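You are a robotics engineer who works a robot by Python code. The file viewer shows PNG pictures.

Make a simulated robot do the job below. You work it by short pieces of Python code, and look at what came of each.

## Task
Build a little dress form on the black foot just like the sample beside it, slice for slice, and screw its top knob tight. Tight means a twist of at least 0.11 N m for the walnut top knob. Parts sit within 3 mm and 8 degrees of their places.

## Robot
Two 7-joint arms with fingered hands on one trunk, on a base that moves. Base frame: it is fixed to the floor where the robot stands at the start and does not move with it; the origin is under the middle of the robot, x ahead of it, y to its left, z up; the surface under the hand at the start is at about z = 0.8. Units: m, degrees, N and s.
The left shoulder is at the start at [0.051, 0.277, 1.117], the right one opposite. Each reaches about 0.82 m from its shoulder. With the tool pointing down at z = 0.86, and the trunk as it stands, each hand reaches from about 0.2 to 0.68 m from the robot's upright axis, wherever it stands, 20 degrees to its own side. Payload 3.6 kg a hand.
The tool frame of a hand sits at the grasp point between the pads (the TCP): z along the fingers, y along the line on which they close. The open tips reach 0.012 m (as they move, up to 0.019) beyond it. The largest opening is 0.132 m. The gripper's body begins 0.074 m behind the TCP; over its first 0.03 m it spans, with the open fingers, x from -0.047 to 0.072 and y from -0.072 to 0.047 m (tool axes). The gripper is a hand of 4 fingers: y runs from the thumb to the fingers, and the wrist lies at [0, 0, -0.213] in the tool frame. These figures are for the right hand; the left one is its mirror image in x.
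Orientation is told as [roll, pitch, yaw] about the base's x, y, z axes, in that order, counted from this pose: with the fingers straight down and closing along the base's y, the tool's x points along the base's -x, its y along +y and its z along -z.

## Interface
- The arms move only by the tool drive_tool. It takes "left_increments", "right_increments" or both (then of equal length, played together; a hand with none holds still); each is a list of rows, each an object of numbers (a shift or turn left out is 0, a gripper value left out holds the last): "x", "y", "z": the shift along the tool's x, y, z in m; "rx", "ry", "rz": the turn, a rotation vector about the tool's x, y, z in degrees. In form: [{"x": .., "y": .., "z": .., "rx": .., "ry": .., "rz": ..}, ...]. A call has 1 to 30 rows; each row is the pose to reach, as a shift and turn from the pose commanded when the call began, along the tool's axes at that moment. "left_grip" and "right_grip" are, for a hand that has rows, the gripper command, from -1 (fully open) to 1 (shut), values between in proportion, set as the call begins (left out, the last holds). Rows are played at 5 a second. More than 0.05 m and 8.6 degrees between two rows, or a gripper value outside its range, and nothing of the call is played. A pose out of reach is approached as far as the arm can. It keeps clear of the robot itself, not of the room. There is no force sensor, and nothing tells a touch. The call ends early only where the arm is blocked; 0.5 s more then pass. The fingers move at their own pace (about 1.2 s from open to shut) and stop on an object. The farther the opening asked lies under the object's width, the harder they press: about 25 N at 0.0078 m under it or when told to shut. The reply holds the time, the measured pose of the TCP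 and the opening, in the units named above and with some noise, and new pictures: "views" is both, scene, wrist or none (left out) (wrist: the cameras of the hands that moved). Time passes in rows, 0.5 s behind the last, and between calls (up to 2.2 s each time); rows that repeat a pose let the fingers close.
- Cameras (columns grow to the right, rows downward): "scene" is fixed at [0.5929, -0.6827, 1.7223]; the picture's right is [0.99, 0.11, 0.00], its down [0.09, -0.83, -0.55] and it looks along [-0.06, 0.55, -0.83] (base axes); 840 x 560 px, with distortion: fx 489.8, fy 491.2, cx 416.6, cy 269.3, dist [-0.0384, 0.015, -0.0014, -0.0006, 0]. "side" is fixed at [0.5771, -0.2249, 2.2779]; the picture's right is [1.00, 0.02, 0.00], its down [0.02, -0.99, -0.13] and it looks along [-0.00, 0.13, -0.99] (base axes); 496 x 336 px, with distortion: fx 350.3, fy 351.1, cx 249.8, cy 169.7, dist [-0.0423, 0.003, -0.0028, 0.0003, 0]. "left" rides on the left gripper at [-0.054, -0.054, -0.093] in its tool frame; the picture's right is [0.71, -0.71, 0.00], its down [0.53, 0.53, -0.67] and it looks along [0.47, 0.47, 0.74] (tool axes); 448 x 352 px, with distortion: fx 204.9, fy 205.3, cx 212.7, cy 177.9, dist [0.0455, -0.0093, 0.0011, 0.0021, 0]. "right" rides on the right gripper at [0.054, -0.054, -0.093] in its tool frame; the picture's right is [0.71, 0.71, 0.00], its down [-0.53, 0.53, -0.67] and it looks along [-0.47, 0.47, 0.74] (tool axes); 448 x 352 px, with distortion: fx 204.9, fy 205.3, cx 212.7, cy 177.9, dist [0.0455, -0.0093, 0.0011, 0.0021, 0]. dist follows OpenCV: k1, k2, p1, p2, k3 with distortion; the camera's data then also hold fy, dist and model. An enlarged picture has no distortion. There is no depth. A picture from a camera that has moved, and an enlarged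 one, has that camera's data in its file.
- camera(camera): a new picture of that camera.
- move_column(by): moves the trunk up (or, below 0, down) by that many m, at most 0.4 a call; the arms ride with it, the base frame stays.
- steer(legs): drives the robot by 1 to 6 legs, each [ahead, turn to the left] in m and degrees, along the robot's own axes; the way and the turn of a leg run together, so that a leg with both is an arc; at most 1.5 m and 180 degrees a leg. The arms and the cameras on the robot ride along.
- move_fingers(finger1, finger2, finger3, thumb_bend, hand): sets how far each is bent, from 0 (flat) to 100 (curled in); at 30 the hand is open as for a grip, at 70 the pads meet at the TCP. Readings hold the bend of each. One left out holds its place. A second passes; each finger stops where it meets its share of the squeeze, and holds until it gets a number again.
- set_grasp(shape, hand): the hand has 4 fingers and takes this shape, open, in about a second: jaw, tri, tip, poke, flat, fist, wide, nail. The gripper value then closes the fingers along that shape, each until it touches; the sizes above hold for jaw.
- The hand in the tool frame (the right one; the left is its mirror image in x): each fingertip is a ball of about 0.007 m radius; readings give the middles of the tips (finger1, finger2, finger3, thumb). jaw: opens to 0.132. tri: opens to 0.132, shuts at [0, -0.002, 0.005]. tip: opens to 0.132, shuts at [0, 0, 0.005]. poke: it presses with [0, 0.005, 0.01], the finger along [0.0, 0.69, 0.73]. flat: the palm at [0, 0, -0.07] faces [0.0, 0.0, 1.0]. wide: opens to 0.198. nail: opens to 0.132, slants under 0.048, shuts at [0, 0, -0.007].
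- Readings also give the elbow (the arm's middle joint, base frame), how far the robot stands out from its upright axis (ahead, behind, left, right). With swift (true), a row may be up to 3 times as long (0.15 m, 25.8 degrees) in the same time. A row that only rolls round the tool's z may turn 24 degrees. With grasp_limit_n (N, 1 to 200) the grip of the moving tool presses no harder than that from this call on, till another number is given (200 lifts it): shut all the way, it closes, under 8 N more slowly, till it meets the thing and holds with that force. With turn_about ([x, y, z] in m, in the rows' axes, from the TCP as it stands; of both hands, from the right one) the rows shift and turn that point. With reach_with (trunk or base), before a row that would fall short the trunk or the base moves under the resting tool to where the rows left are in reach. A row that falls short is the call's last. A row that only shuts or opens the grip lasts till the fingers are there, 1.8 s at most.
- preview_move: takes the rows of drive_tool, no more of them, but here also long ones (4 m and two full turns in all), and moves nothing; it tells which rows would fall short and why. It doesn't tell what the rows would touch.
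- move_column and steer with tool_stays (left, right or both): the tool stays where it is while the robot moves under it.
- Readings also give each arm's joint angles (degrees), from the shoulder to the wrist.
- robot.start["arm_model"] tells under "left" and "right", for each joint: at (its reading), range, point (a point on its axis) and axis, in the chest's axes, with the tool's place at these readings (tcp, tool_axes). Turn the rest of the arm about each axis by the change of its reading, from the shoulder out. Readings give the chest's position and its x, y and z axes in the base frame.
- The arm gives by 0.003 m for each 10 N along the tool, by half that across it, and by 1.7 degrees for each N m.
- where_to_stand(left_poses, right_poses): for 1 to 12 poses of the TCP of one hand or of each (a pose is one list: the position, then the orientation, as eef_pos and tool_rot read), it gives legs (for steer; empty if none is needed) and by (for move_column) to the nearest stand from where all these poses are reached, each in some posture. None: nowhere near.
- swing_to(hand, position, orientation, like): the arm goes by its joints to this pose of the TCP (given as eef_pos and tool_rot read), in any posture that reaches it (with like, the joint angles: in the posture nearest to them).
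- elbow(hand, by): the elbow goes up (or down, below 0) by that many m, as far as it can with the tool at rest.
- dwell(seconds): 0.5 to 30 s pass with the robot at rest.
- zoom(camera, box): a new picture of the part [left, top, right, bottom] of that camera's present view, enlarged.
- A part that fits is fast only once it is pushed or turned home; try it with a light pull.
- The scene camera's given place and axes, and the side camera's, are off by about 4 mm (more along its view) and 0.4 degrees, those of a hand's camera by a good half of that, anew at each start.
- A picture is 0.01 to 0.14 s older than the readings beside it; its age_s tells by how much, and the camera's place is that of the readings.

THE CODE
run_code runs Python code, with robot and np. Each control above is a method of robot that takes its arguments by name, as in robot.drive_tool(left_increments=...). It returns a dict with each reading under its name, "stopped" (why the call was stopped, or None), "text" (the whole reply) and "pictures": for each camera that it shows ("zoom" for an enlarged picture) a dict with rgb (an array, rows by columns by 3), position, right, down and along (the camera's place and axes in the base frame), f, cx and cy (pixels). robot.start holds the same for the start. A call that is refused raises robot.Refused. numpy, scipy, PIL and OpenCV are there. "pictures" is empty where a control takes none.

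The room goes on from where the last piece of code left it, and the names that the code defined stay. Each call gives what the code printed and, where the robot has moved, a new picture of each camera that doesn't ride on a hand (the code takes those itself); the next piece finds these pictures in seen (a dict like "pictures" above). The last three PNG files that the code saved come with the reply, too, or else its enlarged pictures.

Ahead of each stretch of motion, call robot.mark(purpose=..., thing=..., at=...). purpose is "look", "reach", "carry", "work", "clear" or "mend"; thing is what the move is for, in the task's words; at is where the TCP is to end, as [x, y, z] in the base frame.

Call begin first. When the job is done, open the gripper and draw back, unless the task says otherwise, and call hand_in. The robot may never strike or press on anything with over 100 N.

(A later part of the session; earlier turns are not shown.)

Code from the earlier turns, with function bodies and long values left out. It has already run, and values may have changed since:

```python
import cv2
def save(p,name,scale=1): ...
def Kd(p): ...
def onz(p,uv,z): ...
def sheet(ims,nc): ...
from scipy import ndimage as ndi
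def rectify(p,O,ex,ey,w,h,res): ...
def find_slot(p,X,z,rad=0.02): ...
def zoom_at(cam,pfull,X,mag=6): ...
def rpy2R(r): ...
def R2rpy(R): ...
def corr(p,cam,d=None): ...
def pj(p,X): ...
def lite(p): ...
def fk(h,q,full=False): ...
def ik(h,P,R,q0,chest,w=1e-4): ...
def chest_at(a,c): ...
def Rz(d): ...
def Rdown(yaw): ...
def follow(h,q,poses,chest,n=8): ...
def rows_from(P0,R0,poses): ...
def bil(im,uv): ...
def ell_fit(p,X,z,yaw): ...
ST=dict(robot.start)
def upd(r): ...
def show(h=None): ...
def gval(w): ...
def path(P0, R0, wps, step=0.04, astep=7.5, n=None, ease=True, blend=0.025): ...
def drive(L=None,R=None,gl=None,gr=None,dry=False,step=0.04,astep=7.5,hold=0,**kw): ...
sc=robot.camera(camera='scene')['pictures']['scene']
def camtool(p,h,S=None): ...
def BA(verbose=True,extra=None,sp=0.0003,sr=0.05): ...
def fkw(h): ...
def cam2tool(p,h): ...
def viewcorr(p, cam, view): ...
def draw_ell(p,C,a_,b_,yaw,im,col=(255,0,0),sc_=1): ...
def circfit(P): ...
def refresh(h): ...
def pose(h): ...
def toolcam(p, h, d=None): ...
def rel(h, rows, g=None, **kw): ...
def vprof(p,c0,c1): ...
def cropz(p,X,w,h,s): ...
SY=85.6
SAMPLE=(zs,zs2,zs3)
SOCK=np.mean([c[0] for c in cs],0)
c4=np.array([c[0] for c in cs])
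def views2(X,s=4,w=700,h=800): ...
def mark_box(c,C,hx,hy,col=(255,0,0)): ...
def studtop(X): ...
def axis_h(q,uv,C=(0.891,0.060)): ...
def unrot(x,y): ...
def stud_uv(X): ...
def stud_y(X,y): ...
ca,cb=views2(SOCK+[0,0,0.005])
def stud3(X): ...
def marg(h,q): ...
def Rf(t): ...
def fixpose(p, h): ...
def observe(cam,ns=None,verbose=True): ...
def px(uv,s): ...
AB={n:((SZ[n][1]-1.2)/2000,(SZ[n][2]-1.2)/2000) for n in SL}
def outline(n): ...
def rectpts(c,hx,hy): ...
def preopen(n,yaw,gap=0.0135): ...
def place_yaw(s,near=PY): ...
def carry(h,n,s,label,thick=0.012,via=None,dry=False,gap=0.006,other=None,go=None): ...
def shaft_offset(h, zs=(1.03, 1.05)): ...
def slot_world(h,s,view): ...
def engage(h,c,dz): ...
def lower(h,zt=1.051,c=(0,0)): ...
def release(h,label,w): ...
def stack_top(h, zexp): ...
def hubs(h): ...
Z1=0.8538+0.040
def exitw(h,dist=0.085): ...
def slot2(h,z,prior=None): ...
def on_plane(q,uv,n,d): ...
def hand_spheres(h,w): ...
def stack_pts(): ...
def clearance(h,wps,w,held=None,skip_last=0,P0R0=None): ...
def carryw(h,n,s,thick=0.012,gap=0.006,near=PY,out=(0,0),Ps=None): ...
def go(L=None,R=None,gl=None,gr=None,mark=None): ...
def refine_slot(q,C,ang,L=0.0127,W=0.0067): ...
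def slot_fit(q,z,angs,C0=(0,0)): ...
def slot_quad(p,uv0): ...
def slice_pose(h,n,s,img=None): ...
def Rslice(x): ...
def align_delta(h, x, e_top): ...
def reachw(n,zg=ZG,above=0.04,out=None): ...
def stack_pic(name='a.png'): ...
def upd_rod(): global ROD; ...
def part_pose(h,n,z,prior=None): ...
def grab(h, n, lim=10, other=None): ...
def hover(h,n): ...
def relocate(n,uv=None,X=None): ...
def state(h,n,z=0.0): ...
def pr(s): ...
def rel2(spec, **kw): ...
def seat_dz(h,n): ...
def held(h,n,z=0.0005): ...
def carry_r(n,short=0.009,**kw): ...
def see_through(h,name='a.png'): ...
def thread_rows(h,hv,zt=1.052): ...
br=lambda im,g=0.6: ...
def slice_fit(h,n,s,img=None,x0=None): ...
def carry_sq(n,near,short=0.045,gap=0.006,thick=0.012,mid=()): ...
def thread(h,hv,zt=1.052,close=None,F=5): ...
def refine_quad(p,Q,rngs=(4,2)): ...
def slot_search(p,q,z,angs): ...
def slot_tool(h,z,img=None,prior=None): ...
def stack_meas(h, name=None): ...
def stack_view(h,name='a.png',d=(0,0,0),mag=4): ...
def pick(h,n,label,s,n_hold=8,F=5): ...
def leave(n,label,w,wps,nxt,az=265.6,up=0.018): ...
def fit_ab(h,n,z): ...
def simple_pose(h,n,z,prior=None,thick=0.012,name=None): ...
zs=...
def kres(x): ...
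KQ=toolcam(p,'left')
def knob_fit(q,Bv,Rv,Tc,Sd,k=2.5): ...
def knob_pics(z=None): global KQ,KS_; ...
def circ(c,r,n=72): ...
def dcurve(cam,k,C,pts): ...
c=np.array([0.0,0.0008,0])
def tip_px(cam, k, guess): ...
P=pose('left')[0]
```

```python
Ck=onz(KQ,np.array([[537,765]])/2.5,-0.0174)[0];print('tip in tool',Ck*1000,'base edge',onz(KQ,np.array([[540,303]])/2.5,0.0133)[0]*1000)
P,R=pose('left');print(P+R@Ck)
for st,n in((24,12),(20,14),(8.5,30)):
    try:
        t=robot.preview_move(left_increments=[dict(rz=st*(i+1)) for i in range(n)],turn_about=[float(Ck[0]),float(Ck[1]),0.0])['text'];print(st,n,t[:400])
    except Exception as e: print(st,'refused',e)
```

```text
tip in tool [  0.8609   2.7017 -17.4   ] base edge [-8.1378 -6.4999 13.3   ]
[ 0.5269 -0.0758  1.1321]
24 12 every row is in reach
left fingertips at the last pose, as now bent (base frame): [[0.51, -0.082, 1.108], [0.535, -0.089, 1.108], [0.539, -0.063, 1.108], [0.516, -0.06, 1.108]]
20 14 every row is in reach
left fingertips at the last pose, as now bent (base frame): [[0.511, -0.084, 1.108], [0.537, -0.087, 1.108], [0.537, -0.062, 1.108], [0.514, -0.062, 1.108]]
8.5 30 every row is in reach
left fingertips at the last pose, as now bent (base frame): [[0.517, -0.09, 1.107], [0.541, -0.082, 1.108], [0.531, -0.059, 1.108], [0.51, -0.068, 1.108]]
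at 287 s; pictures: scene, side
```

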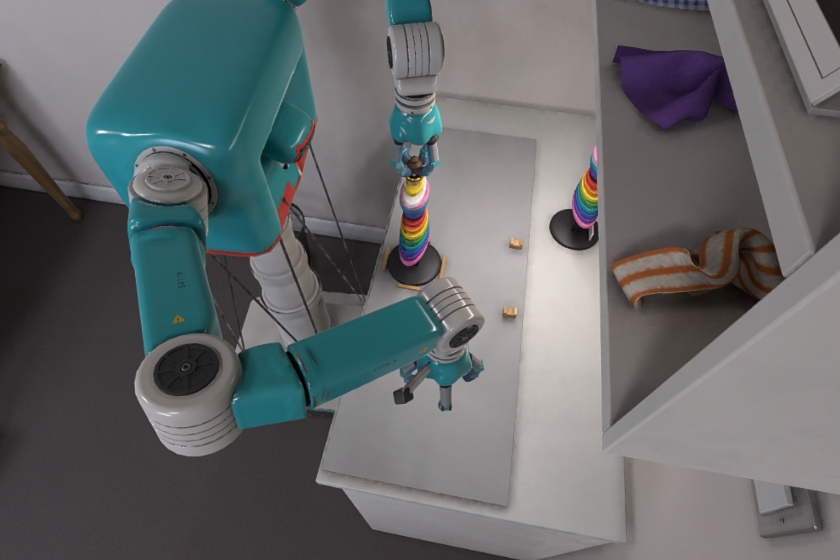

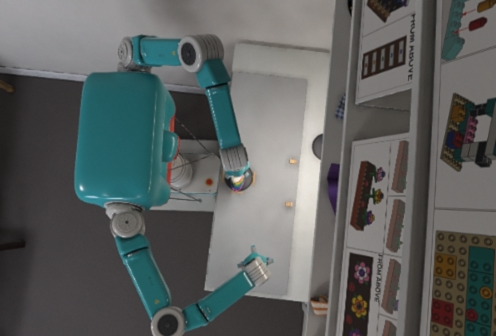

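```python
def roll_rows(total,step=20,dz=0.0):
    n=int(np.ceil(abs(total)/step+0.8));w=np.ones(n);w[0]=0.6;w[-1]=0.6;t=np.cumsum(w)/w.sum()
    return [dict(rz=float(total*a),**({'z':float(dz*a)} if dz else {})) for a in t]
robot.mark(purpose='work',thing='walnut top knob',at=list(map(float,pose('left')[0])))
try:
    r=upd(robot.drive_tool(left_increments=roll_rows(270,18),turn_about=[0.00045,0.00225,0.0],grasp_limit_n=8));print(r['stopped'])
except robot.Refused as e: print('refused',e)
show('left');print(ST['left_fingertips'],pose('left')[0]);knob_pics()
```

```text
None
left [0.5236, -0.0729, 1.1132] [0.0, 0.2, -129.0] w 0.0213 jaw bend [65.0, 63.0, 64.0, 64.0] q [107.5, 16.0, -67.6, 82.7, -75.4, 96.1, -128.6]
t 291.1 stopped None base [0.1597, -0.0037, -0.1] chest [0.1637, 0.0009, 1.1817]
[[-0.0155, 0.0002, 0.005], [0.0002, 0.018, 0.0038], [0.0174, 0.0005, 0.0051], [-0.0007, -0.0157, 0.0043]] [ 0.5245 -0.0732  1.1131]
at 291 s; pictures: scene, side, b.png, a.png
```

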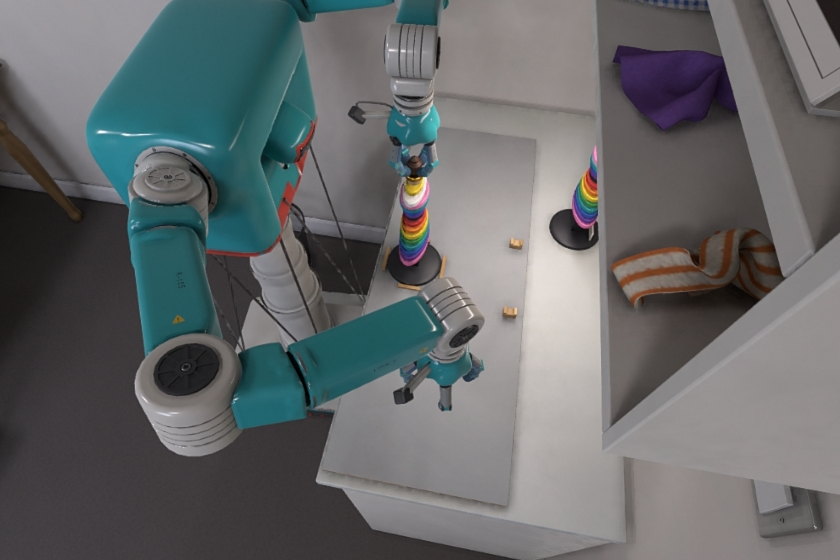

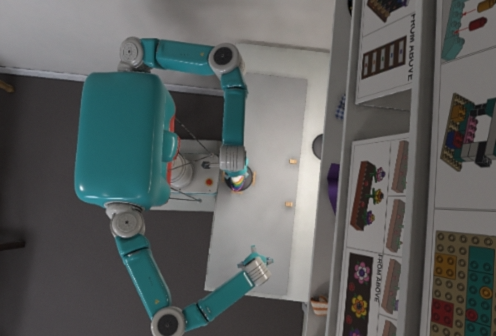

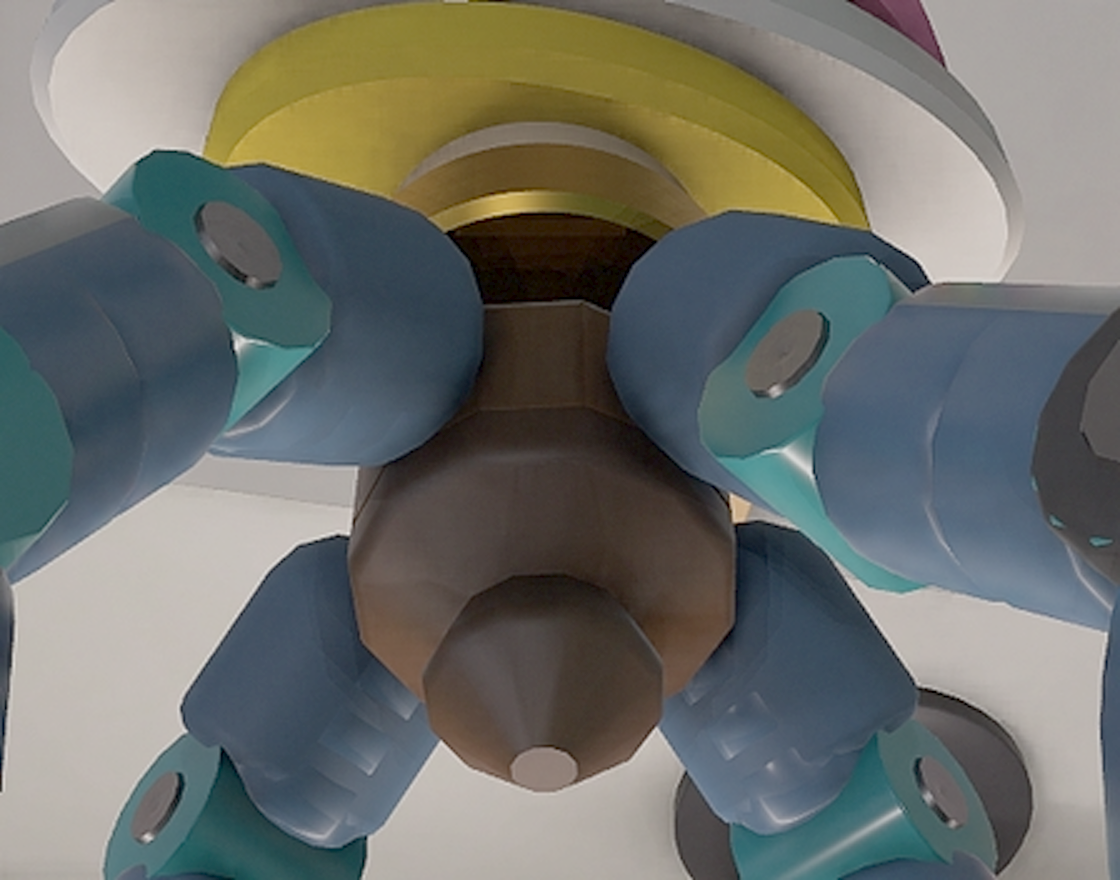

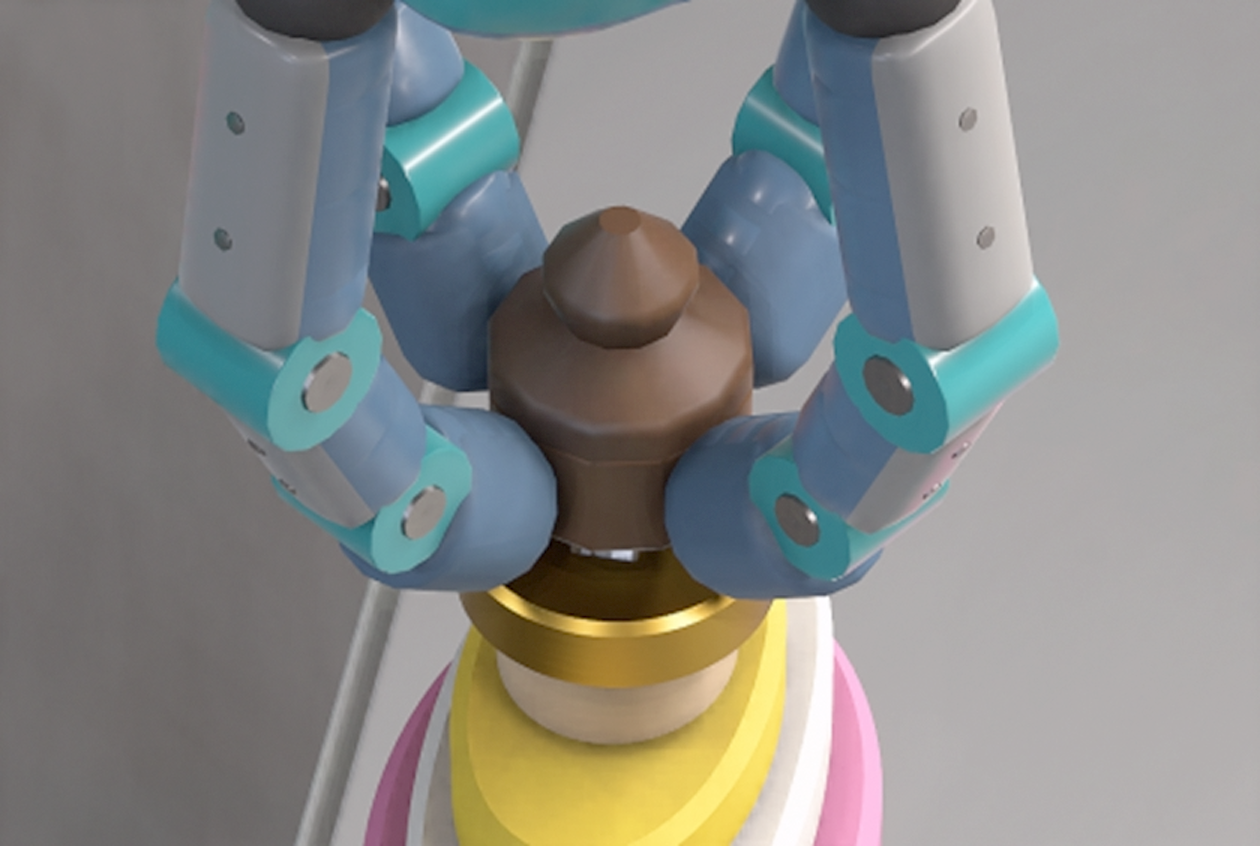

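```python
q=corr(SAMPLE[0],'left');q2=corr(SAMPLE[1],'left');H=SAMPLE[0]['rgb'].shape[0]
for nm,(x,y) in dict(knobtop=(240,55),brasstop=(240,145),beechtop=(240,176),ytop=(240,207),blacktop=(240,428)).items(): print(nm,axis_h(q,unrot(x,y)))
print('socket top',axis_h(q2,unrot(800-563,386)),q['position'],q['f'])
save(br(cv2.resize(np.rot90(SAMPLE[0]['rgb'],-1).copy(),None,fx=2.2,fy=2.2,interpolation=cv2.INTER_CUBIC),0.7),'a.png')
try:
    C=np.array([0.8897,0.063,0.97]);v=C-zs[0]['position'];print('zs ok')
except Exception as e: print('zs gone',e)
l=robot.camera(camera='left')['pictures']['left'];rr=robot.camera(camera='right')['pictures']['right']
save(cv2.resize(np.hstack([l['rgb'],rr['rgb']]),None,fx=1.6,fy=1.6),'b.png')
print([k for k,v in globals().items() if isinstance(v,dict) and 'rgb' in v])
```

```text
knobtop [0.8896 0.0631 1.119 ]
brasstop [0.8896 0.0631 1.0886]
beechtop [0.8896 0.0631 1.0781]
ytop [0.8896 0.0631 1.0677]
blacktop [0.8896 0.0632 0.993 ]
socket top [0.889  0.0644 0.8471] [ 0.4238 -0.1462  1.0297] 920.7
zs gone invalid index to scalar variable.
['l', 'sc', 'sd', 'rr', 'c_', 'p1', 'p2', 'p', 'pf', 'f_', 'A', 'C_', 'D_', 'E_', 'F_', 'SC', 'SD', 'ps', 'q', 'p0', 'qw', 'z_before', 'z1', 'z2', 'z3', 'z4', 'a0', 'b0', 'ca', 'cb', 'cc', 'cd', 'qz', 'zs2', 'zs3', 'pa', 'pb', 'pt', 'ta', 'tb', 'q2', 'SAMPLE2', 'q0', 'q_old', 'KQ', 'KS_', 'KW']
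at 291 s; pictures: a.png, b.png
```

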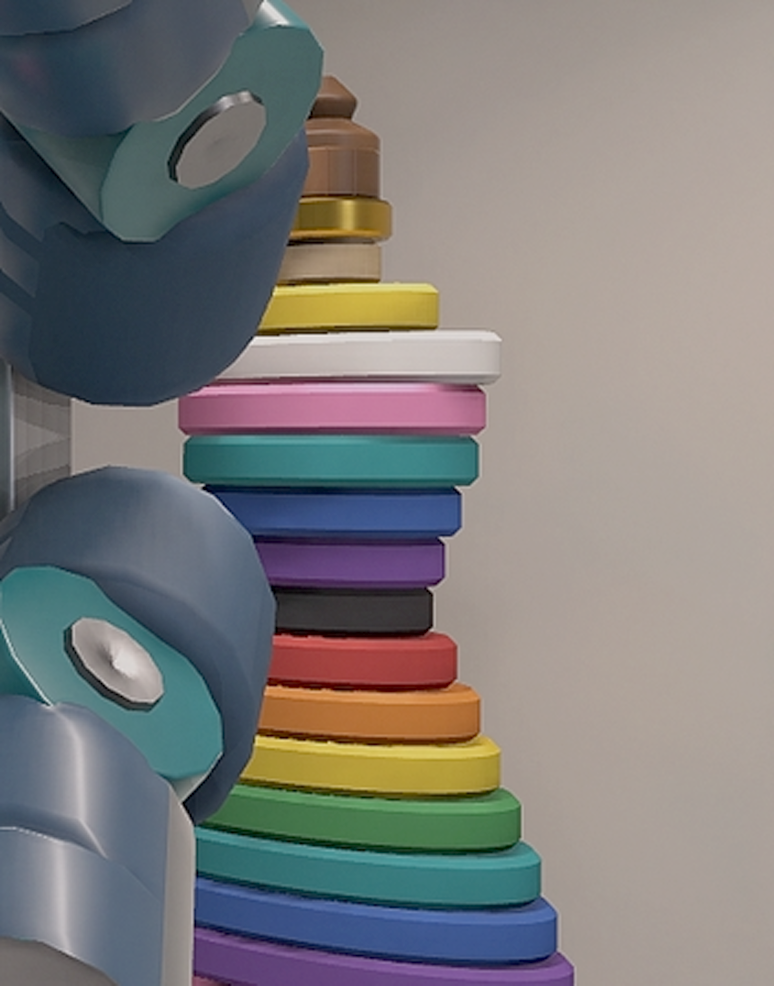

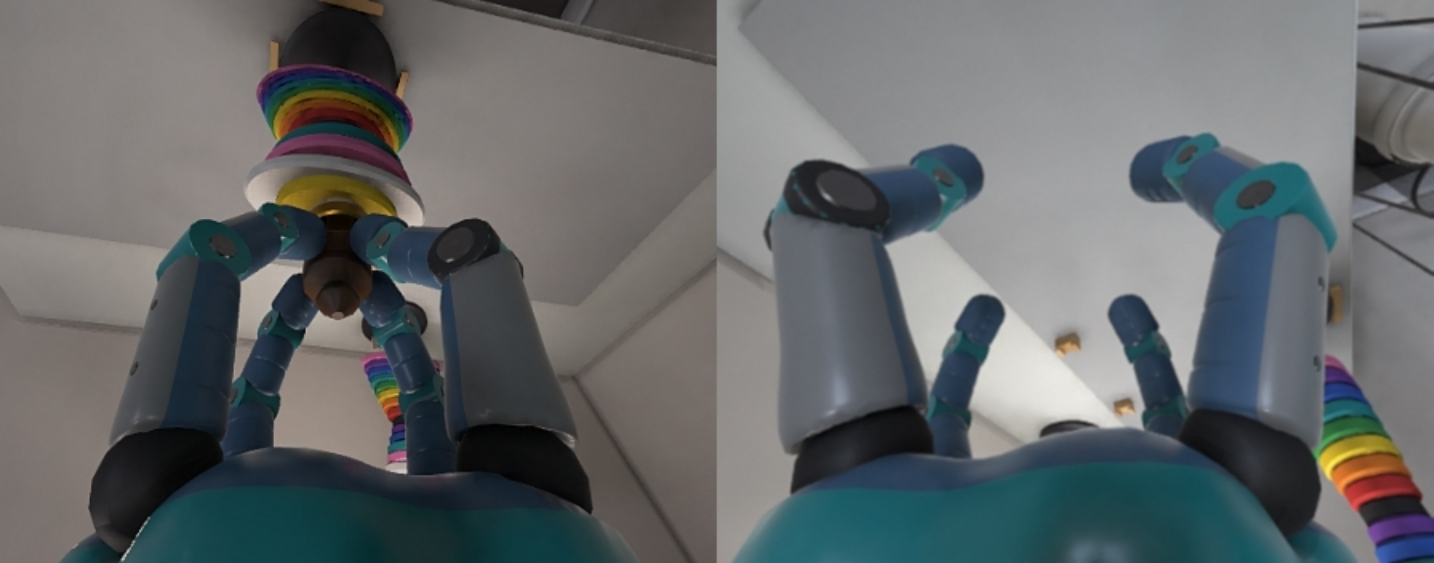

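```python
print(np.array(c4),SOCK)
pt=corr(zoom_at('scene',corr(sc,'scene'),np.array([0.5244,-0.085,0.825]),9),'scene');im=br(cv2.resize(pt['rgb'],None,fx=1.5,fy=1.5,interpolation=cv2.INTER_CUBIC),0.5)
for C_4 in c4:
    for z in (0.8155,0.8205,0.8255):
        u_,v=pj(pt,[[C_4[0],C_4[1],z]])[0];cv2.circle(im,(int(1.5*u_),int(1.5*v)),2,(255,255,0) if z==0.8205 else (255,0,0),-1)
save(im,'a.png');PT_=pt
save(br(np.hstack([ca['rgb'],cb['rgb']]),0.6),'b.png')
save(br(cv2.resize(np.rot90(SAMPLE[1]['rgb'],-1).copy(),None,fx=2.2,fy=2.2,interpolation=cv2.INTER_CUBIC),0.6),'c.png')
```

```text
[[ 0.5147 -0.0598  0.8555]
 [ 0.5368 -0.061   0.8551]
 [ 0.5339 -0.0885  0.8546]
 [ 0.5123 -0.087   0.8549]] [ 0.5244 -0.0741  0.855 ]
at 291 s; pictures: a.png, b.png, c.png
```

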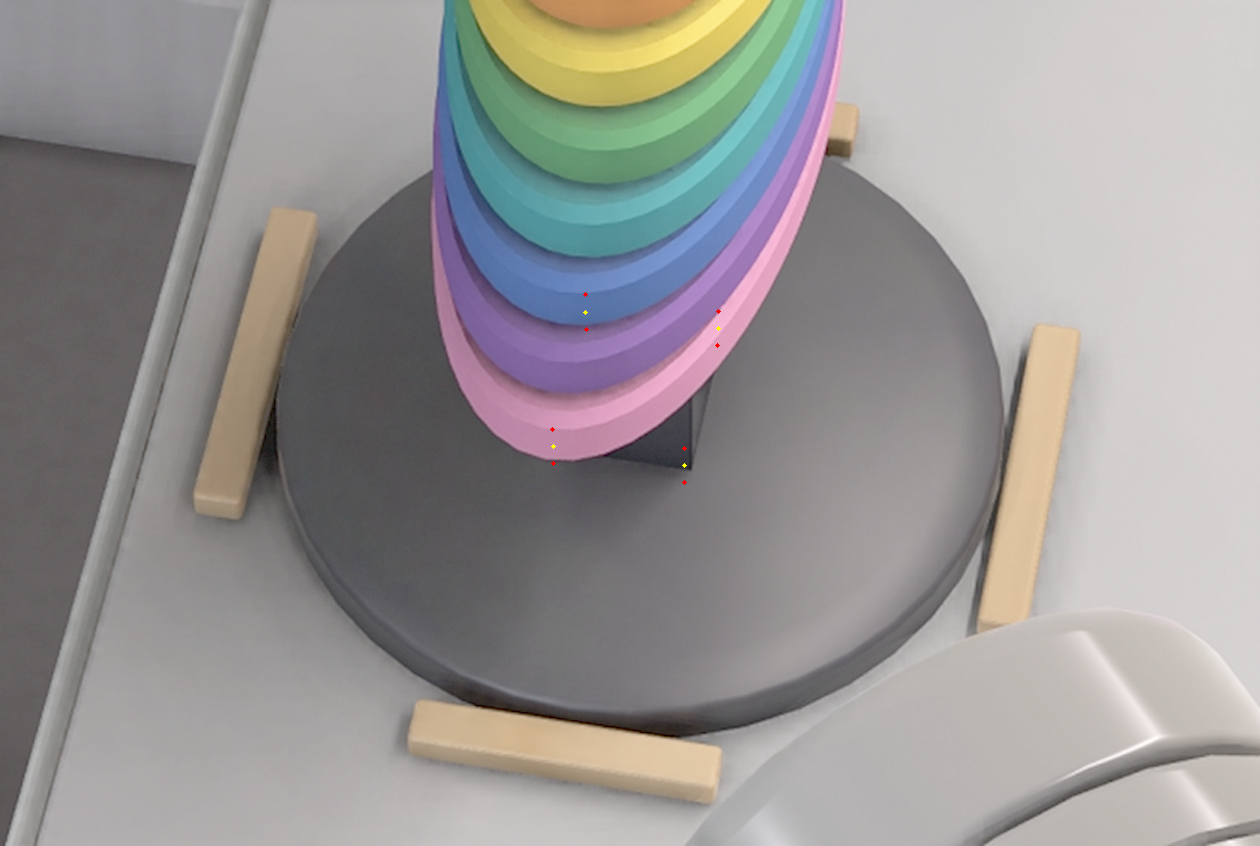

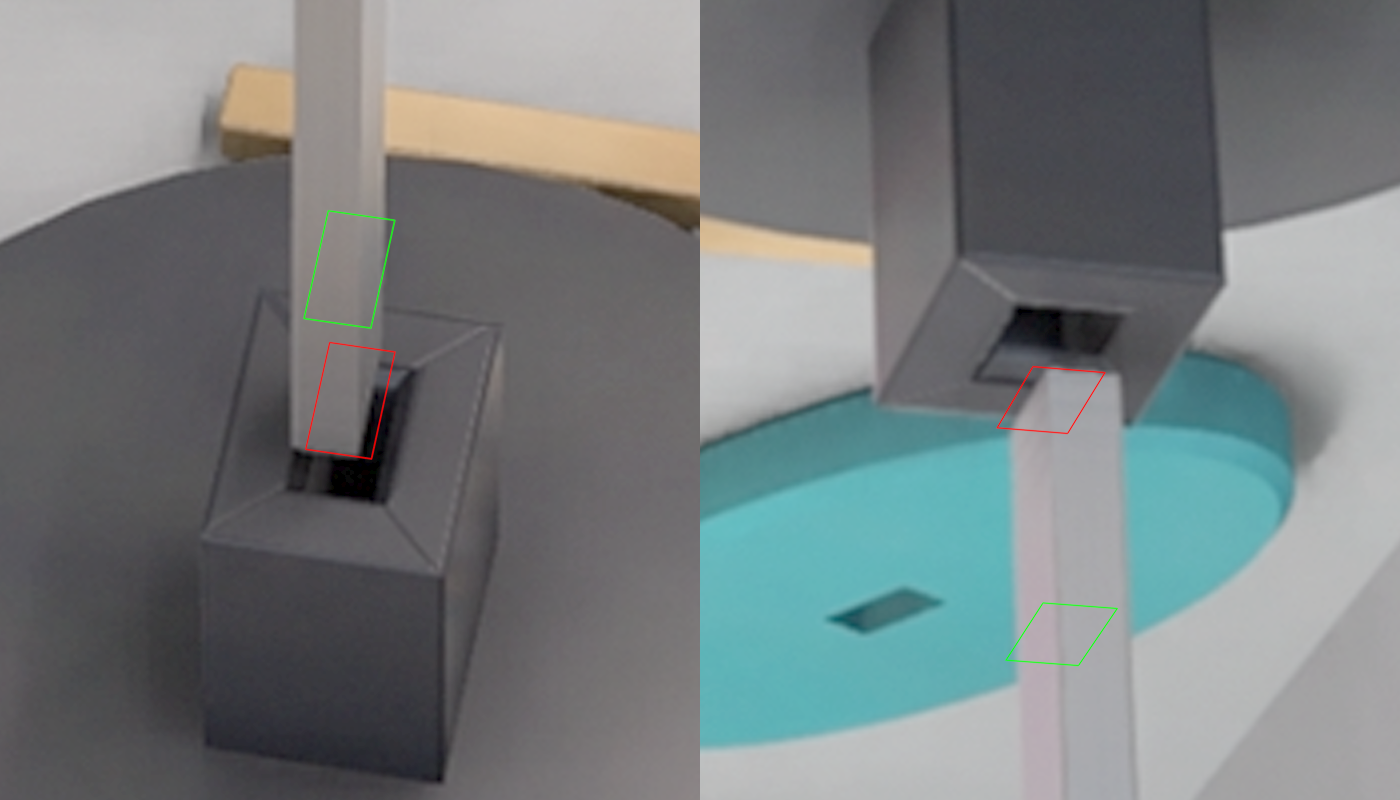

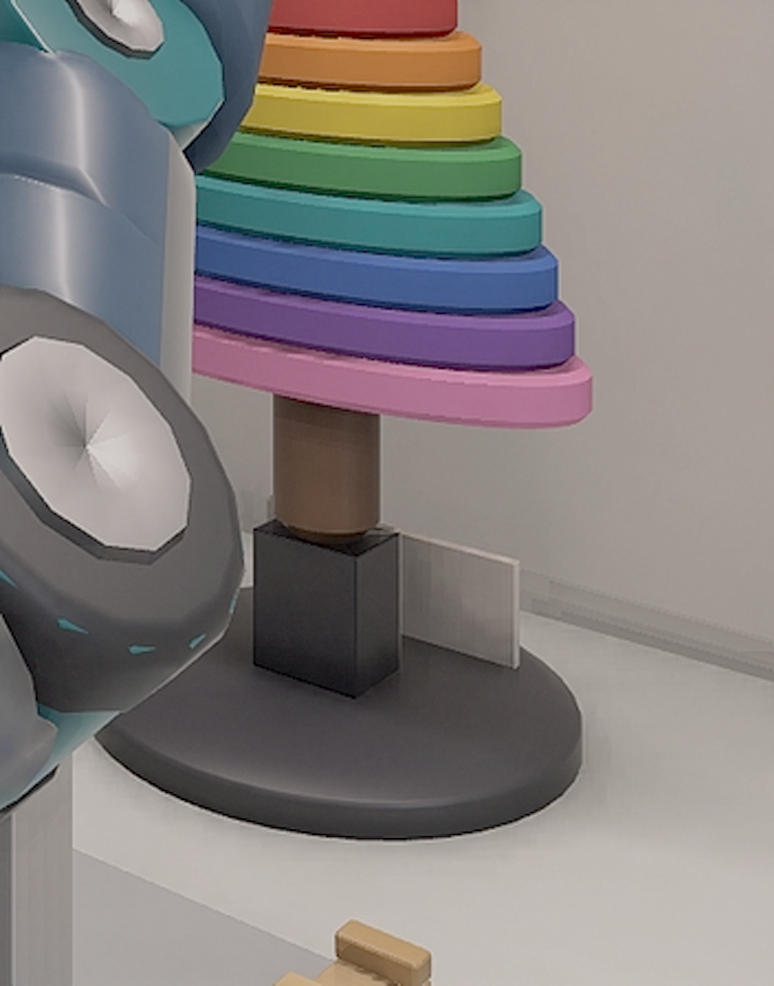

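```python
for tot in (-300,-315,-330,-345):
    t=robot.preview_move(left_increments=roll_rows(tot,23))['text'];print(tot,t.split('\n')[0][:250])
for tot in (30,45,60):
    t=robot.preview_move(left_increments=roll_rows(tot,15))['text'];print(tot,t.split('\n')[0][:250])
P,R=pose('left');Ck=onz(KQ,np.array([[545,767]])/2.5,-0.0176)[0];print(Ck*1000,P+R@Ck)
print('collar edge',onz(KQ,np.array([[548,213]])/2.5,0.0131+0.0078)[0]*1000,'base edge',onz(KQ,np.array([[545,303]])/2.5,0.0131)[0]*1000)
```

```text
-300 every row is in reach
-315 every row is in reach
-330 every row is in reach
-345 every row is in reach
30 every row is in reach
45 every row is in reach
60 left hand would fall short: row 4, 5 (row 4: joint 7 at its end (1 is at the shoulder); short by 0.0 m and 6.0 degrees; another posture of the arm reaches the last pose; with reach_with the robot looks for a place from which the rows are in reach)
[  1.1741   2.3359 -17.6   ] [ 0.5271 -0.0738  1.1307]
collar edge [-9.5552 -8.6887 20.9   ] base edge [-7.9851 -6.8296 13.1   ]
at 291 s; pictures: scene, side
```

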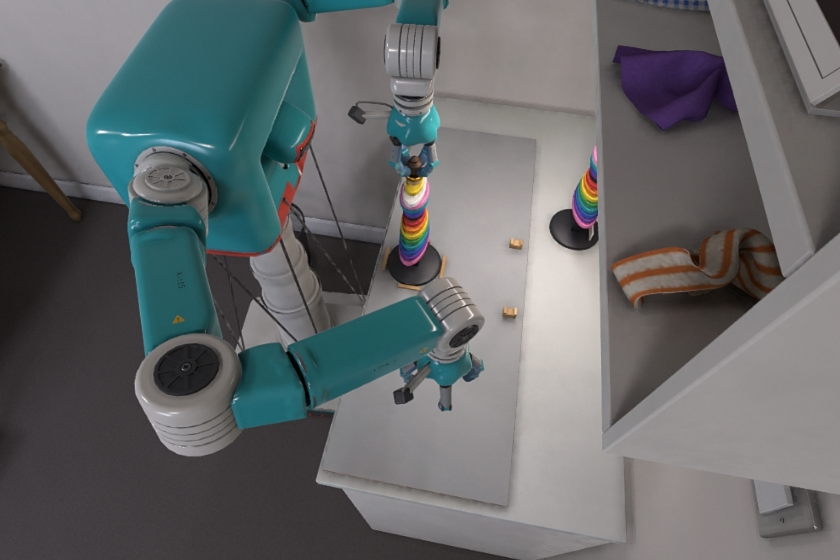

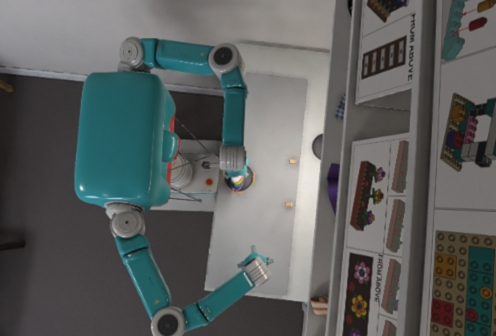

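```python
def wind(total,shift=(0,0,0),w=0.035):
    sh=np.array(shift,float);D=lambda t:dict(x=float(sh[0]*t),y=float(sh[1]*t),z=float(sh[2]*t))
    rows=[dict(D(0.5),rz=-0.5)]+[dict(D(1),rz=r_['rz']) for r_ in roll_rows(-total,23)]
    rows[1]['rz']=-8.0
    for i in range(2,len(rows)): rows[i]['rz']=max(rows[i]['rz'],rows[i-1]['rz']-23.9)
    if rows[-1]['rz']>-total+0.01: rows.append(dict(D(1),rz=-float(total)))
    r=upd(robot.drive_tool(left_increments=rows,left_grip=gval(w)))
    if r['stopped']: print('STOPPED',r['stopped'])
def screw(total,F=4,hold=3,step=22,pitch=0.001):
    rows=[dict(z=0.00005*(i+1)) for i in range(hold)]+roll_rows(total,step,pitch*total/360)
    r=upd(robot.drive_tool(left_increments=rows,left_grip=1,grasp_limit_n=F))
    if r['stopped']: print('STOPPED',r['stopped'])
robot.mark(purpose='work',thing='walnut top knob',at=[0.527,-0.074,1.113])
wind(330,(0.0007,0.0019,-0.0013));show('left');print(ST['left_fingertips'],pose('left')[0]);knob_pics()
```

```text
left [0.528, -0.073, 1.1141] [-0.2, 0.2, -158.9] w 0.0362 jaw bend [60.0, 59.0, 60.0, 59.0] q [145.8, 13.3, -119.2, 81.9, -20.8, 62.7, 171.7]
t 295.0 stopped None base [0.1597, -0.0037, -0.1] chest [0.1643, 0.0001, 1.1811]
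[[-0.0241, 0.0001, 0.0054], [-0.0005, 0.0244, 0.0052], [0.0242, 0.0002, 0.0055], [0.0001, -0.0243, 0.0055]] [ 0.5275 -0.0735  1.1138]
at 295 s; pictures: scene, side, b.png, a.png
```

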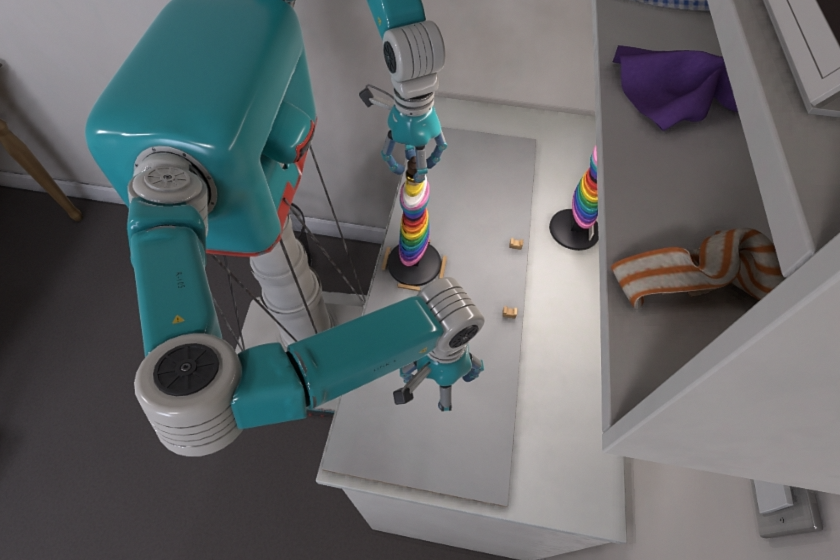

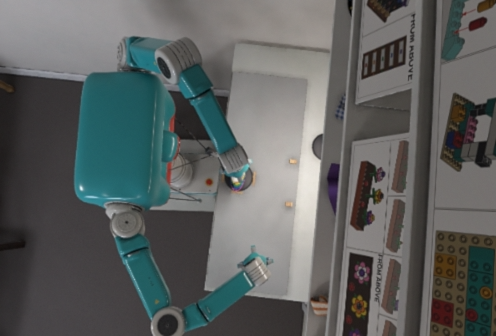

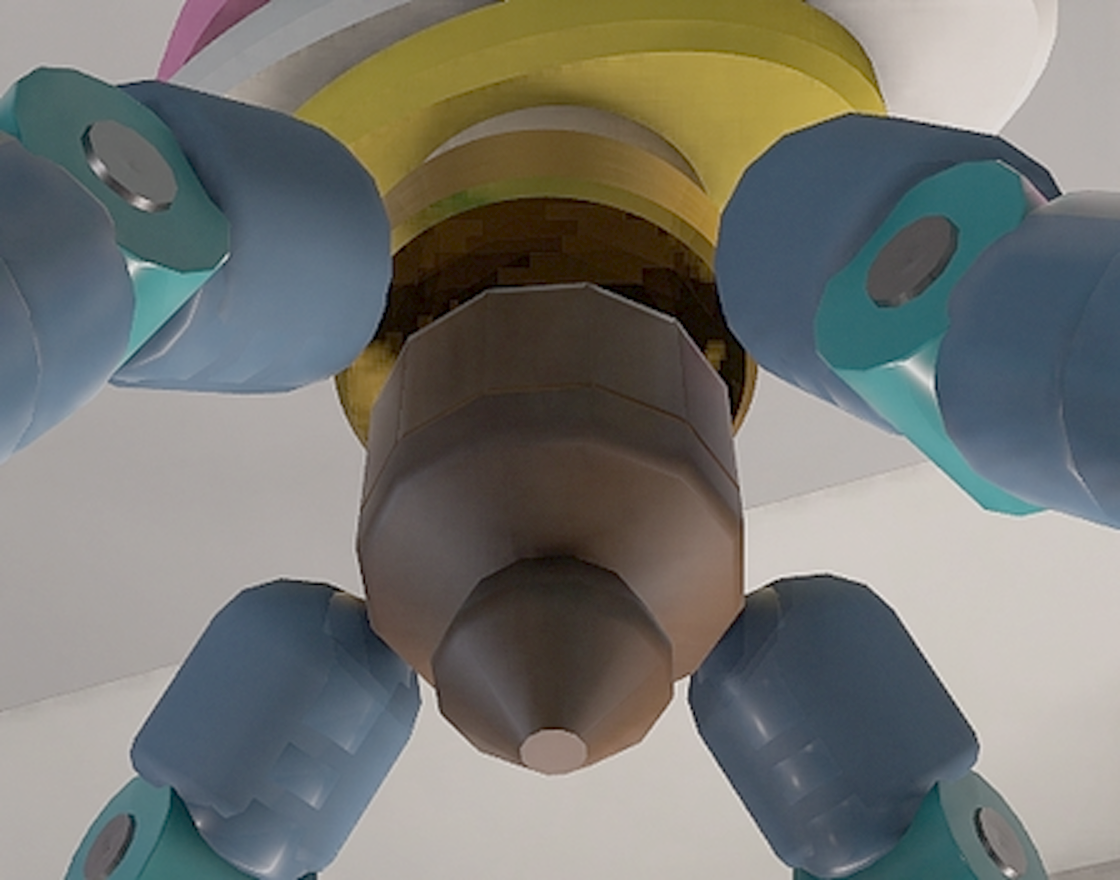

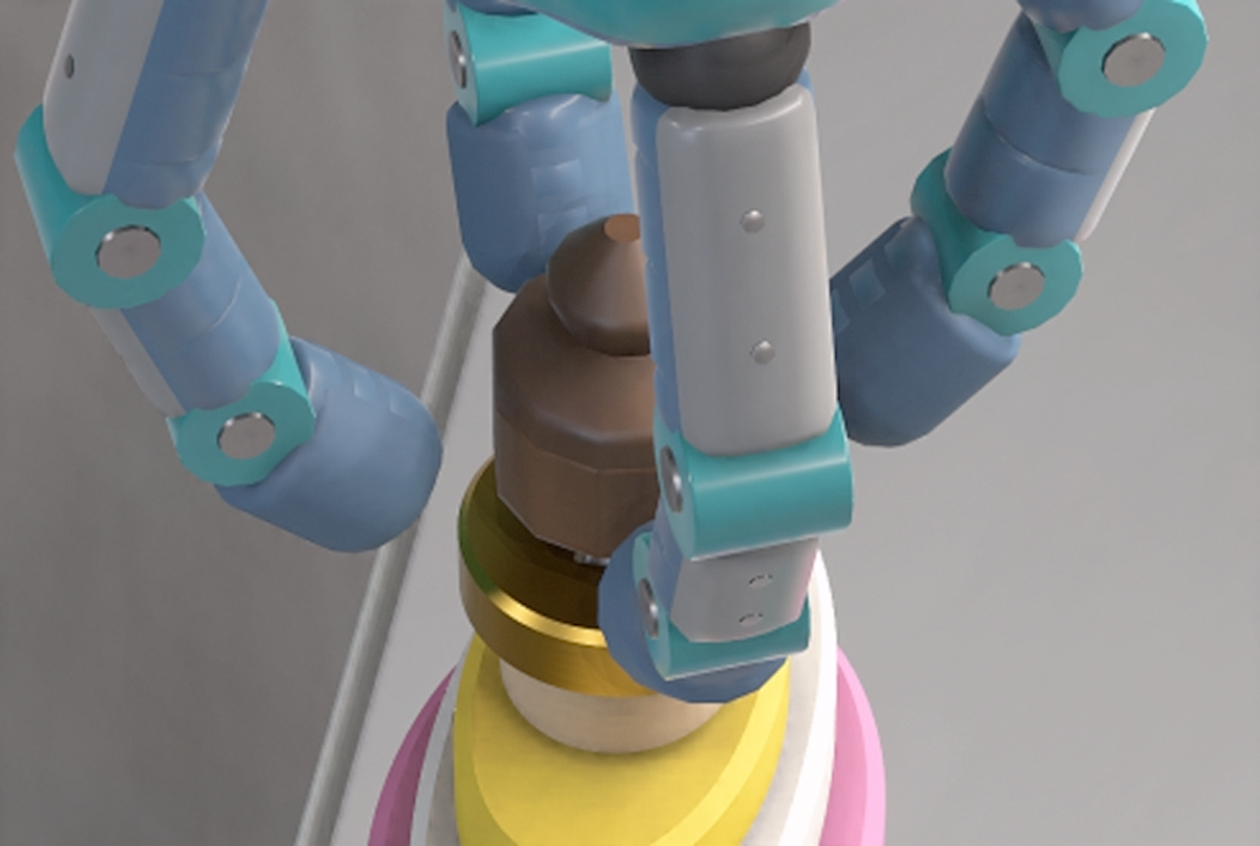

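```python
def gap_meas(verbose=True):
    # centre column of the left camera: rows of the strongest edges
    f=np.log(ndi.gaussian_filter(KQ['rgb'].astype(float),(0.6,1.5,0))+15)[:,212:232].mean(1);g=np.linalg.norm(np.gradient(f,axis=0),axis=1)
    pk=[(round(2.5*i+1),round(float(g[i]),2)) for i in range(30,175) if g[i]>=g[i-1] and g[i]>=g[i+1] and g[i]>0.06];print(pk)
gap_meas()
screw(360);show('left');print(ST['left_fingertips'],pose('left')[0]);knob_pics();gap_meas()
```

```text
[(84, 0.08), (94, 0.14), (106, 0.39), (131, 0.33), (198, 0.63), (221, 0.09), (284, 0.7)]
left [0.5268, -0.0731, 1.1115] [-0.2, -0.2, -159.4] w 0.0219 jaw bend [64.0, 64.0, 64.0, 64.0] q [107.2, 15.8, -67.7, 82.2, -75.5, 96.1, -159.3]
t 300.5 stopped None base [0.1597, -0.0037, -0.1] chest [0.1641, -0.0003, 1.1812]
[[-0.0163, 0.0002, 0.0035], [-0.0006, 0.0178, 0.0052], [0.0174, -0.0002, 0.0051], [-0.0003, -0.016, 0.0052]] [ 0.5273 -0.074   1.1117]
[(88, 0.07), (98, 0.13), (104, 0.13), (116, 0.36), (141, 0.32), (208, 0.57), (256, 0.07), (286, 0.63), (294, 0.38), (386, 0.09), (436, 0.07)]
at 301 s; pictures: scene, side, b.png, a.png
```

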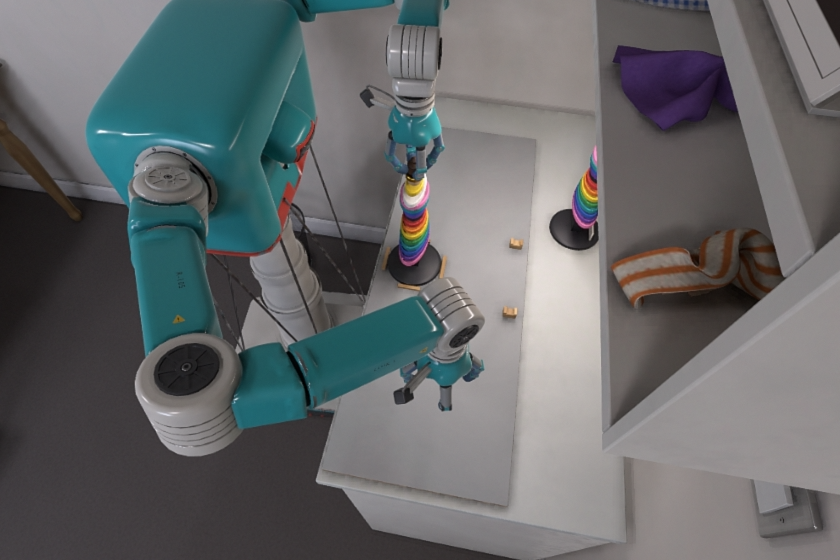

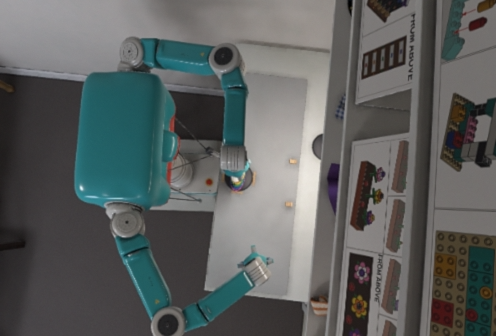

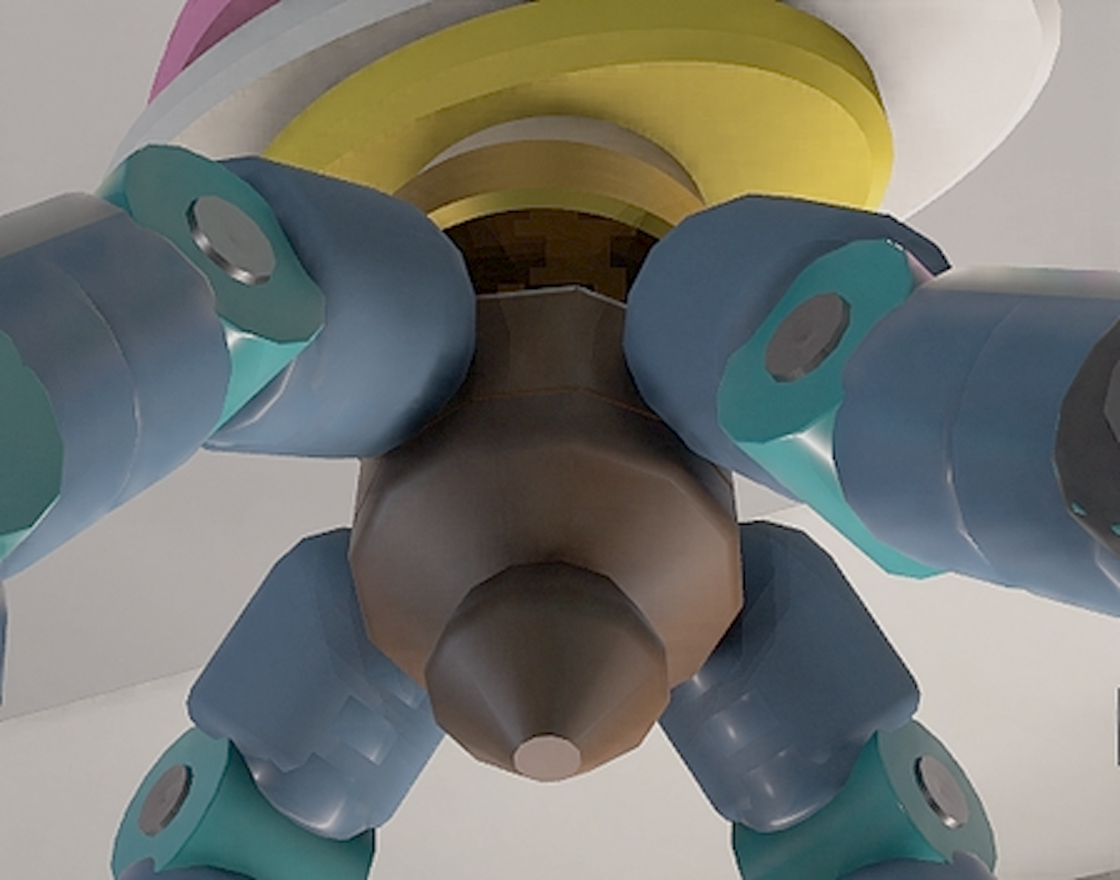

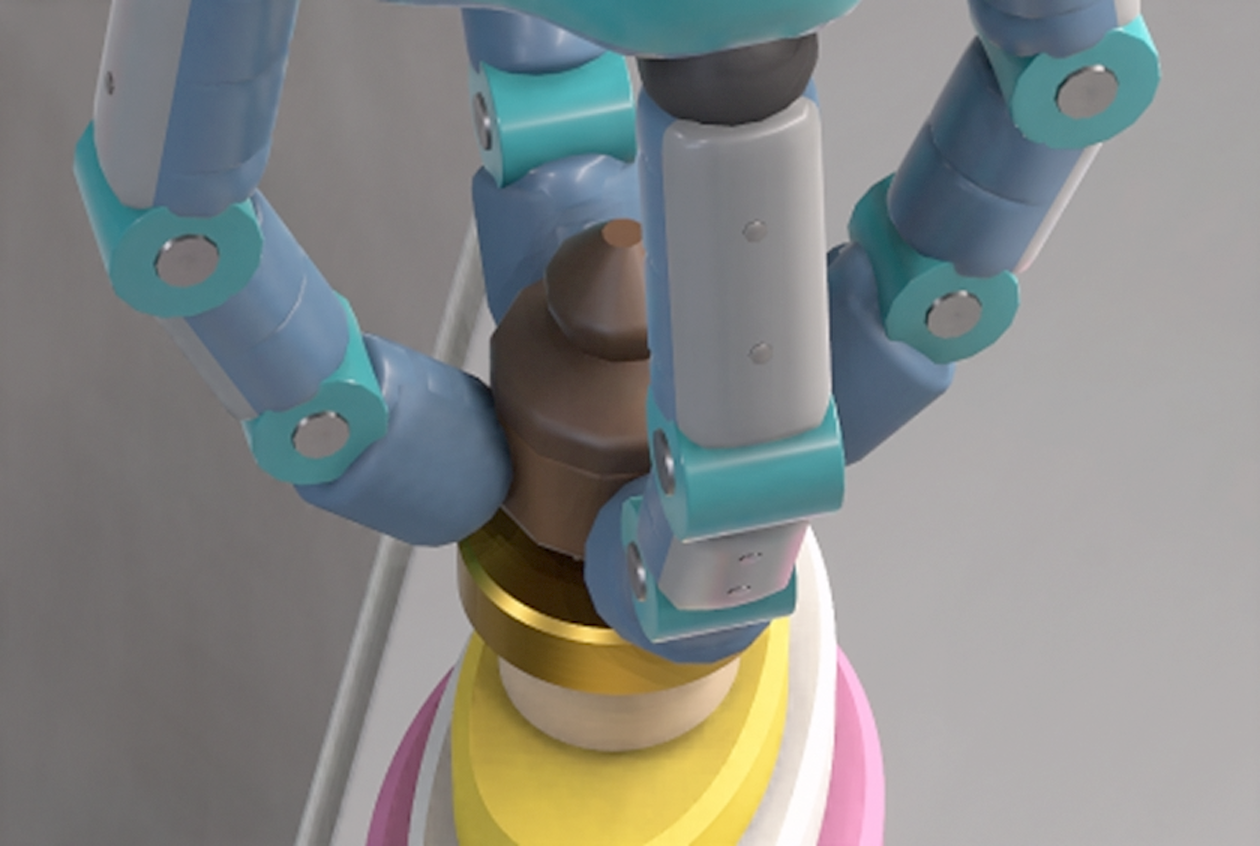

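```python
def form_yaw():
    # turn of the form, from the skirt's outline in the scene camera
    p=corr(zoom_at('scene',corr(sc,'scene'),np.array([0.525,-0.085,0.90]),6),'scene');f=np.log(ndi.gaussian_filter(p['rgb'].astype(float),(1,1,0))+15)
    G=np.sqrt(np.minimum(np.sqrt((np.gradient(f,axis=0)**2+np.gradient(f,axis=1)**2).sum(2)),0.15));a,b=AB['pinkL'];t=np.linspace(np.radians(105),np.radians(265),60);best=(-1,)
    for an in np.arange(-14,14.1,0.25):
        for dx in np.arange(-0.002,0.0021,0.0005):
            for dy in (-0.001,0,0.001):
                M=np.c_[a*np.cos(t),b*np.sin(t),0*t]@Rz(SY+an).T+[0.5255+dx,-0.0741+dy,Z1+0.002];U=pj(p,M);s_=ndi.map_coordinates(G,[U[:,1],U[:,0]],order=1).mean()
                if s_>best[0]: best=(round(float(s_),3),float(an),round(dx*1000,1),dy*1000)
    return best
def gap_px():
    f=np.log(ndi.gaussian_filter(KQ['rgb'].astype(float),(0.6,1.5,0))+15)[:,212:228].mean(1);d=np.gradient(f.sum(1))
    j=100+int(np.argmax(d[100:128]));i=70+int(np.argmin(d[70:j-2]))
    sub=lambda k:k+0.5*(d[k-1]-d[k+1])/(d[k-1]-2*d[k]+d[k+1])
    return round(2.5*sub(i)+1,1),round(2.5*sub(j)+1,1),round(2.5*(sub(j)-sub(i)),1)
Y0=form_yaw();G=[gap_px()];print(Y0,G)
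def cycle(total=350,F=4):
    wind(total);screw(total,F);knob_pics();g=gap_px();y=form_yaw();G.append(g);print('t',ST['time_s'],'gap',g,'form',y,pose('left')[0],ST['left_tool_rot'],ST['left_grip_width'])
    return G[-2][2]-g[2]>4 and abs(y[1]-Y0[1])<2.5
for k in range(3):
    if not cycle(): break
```

```text
(0.387, -1.75, np.float64(-0.5), 0) [(np.float64(208.5), np.float64(287.4), np.float64(78.9))]
t 309.6 gap (np.float64(208.5), np.float64(280.5), np.float64(72.0)) form (0.387, -2.0, np.float64(-0.5), 0) [ 0.5273 -0.0743  1.1117] [-0.2, 0.2, -159.4] 0.0214
t 318.6 gap (np.float64(213.2), np.float64(280.3), np.float64(67.1)) form (0.387, -1.25, np.float64(-1.0), 0) [ 0.5267 -0.075   1.1104] [-0.2, -0.1, -159.5] 0.0197
t 327.8 gap (np.float64(222.2), np.float64(283.5), np.float64(61.4)) form (0.387, -2.25, np.float64(-1.0), 0) [ 0.527  -0.0744  1.1102] [0.0, 0.0, -159.1] 0.0195
at 328 s; pictures: scene, side, b.png, a.png
```

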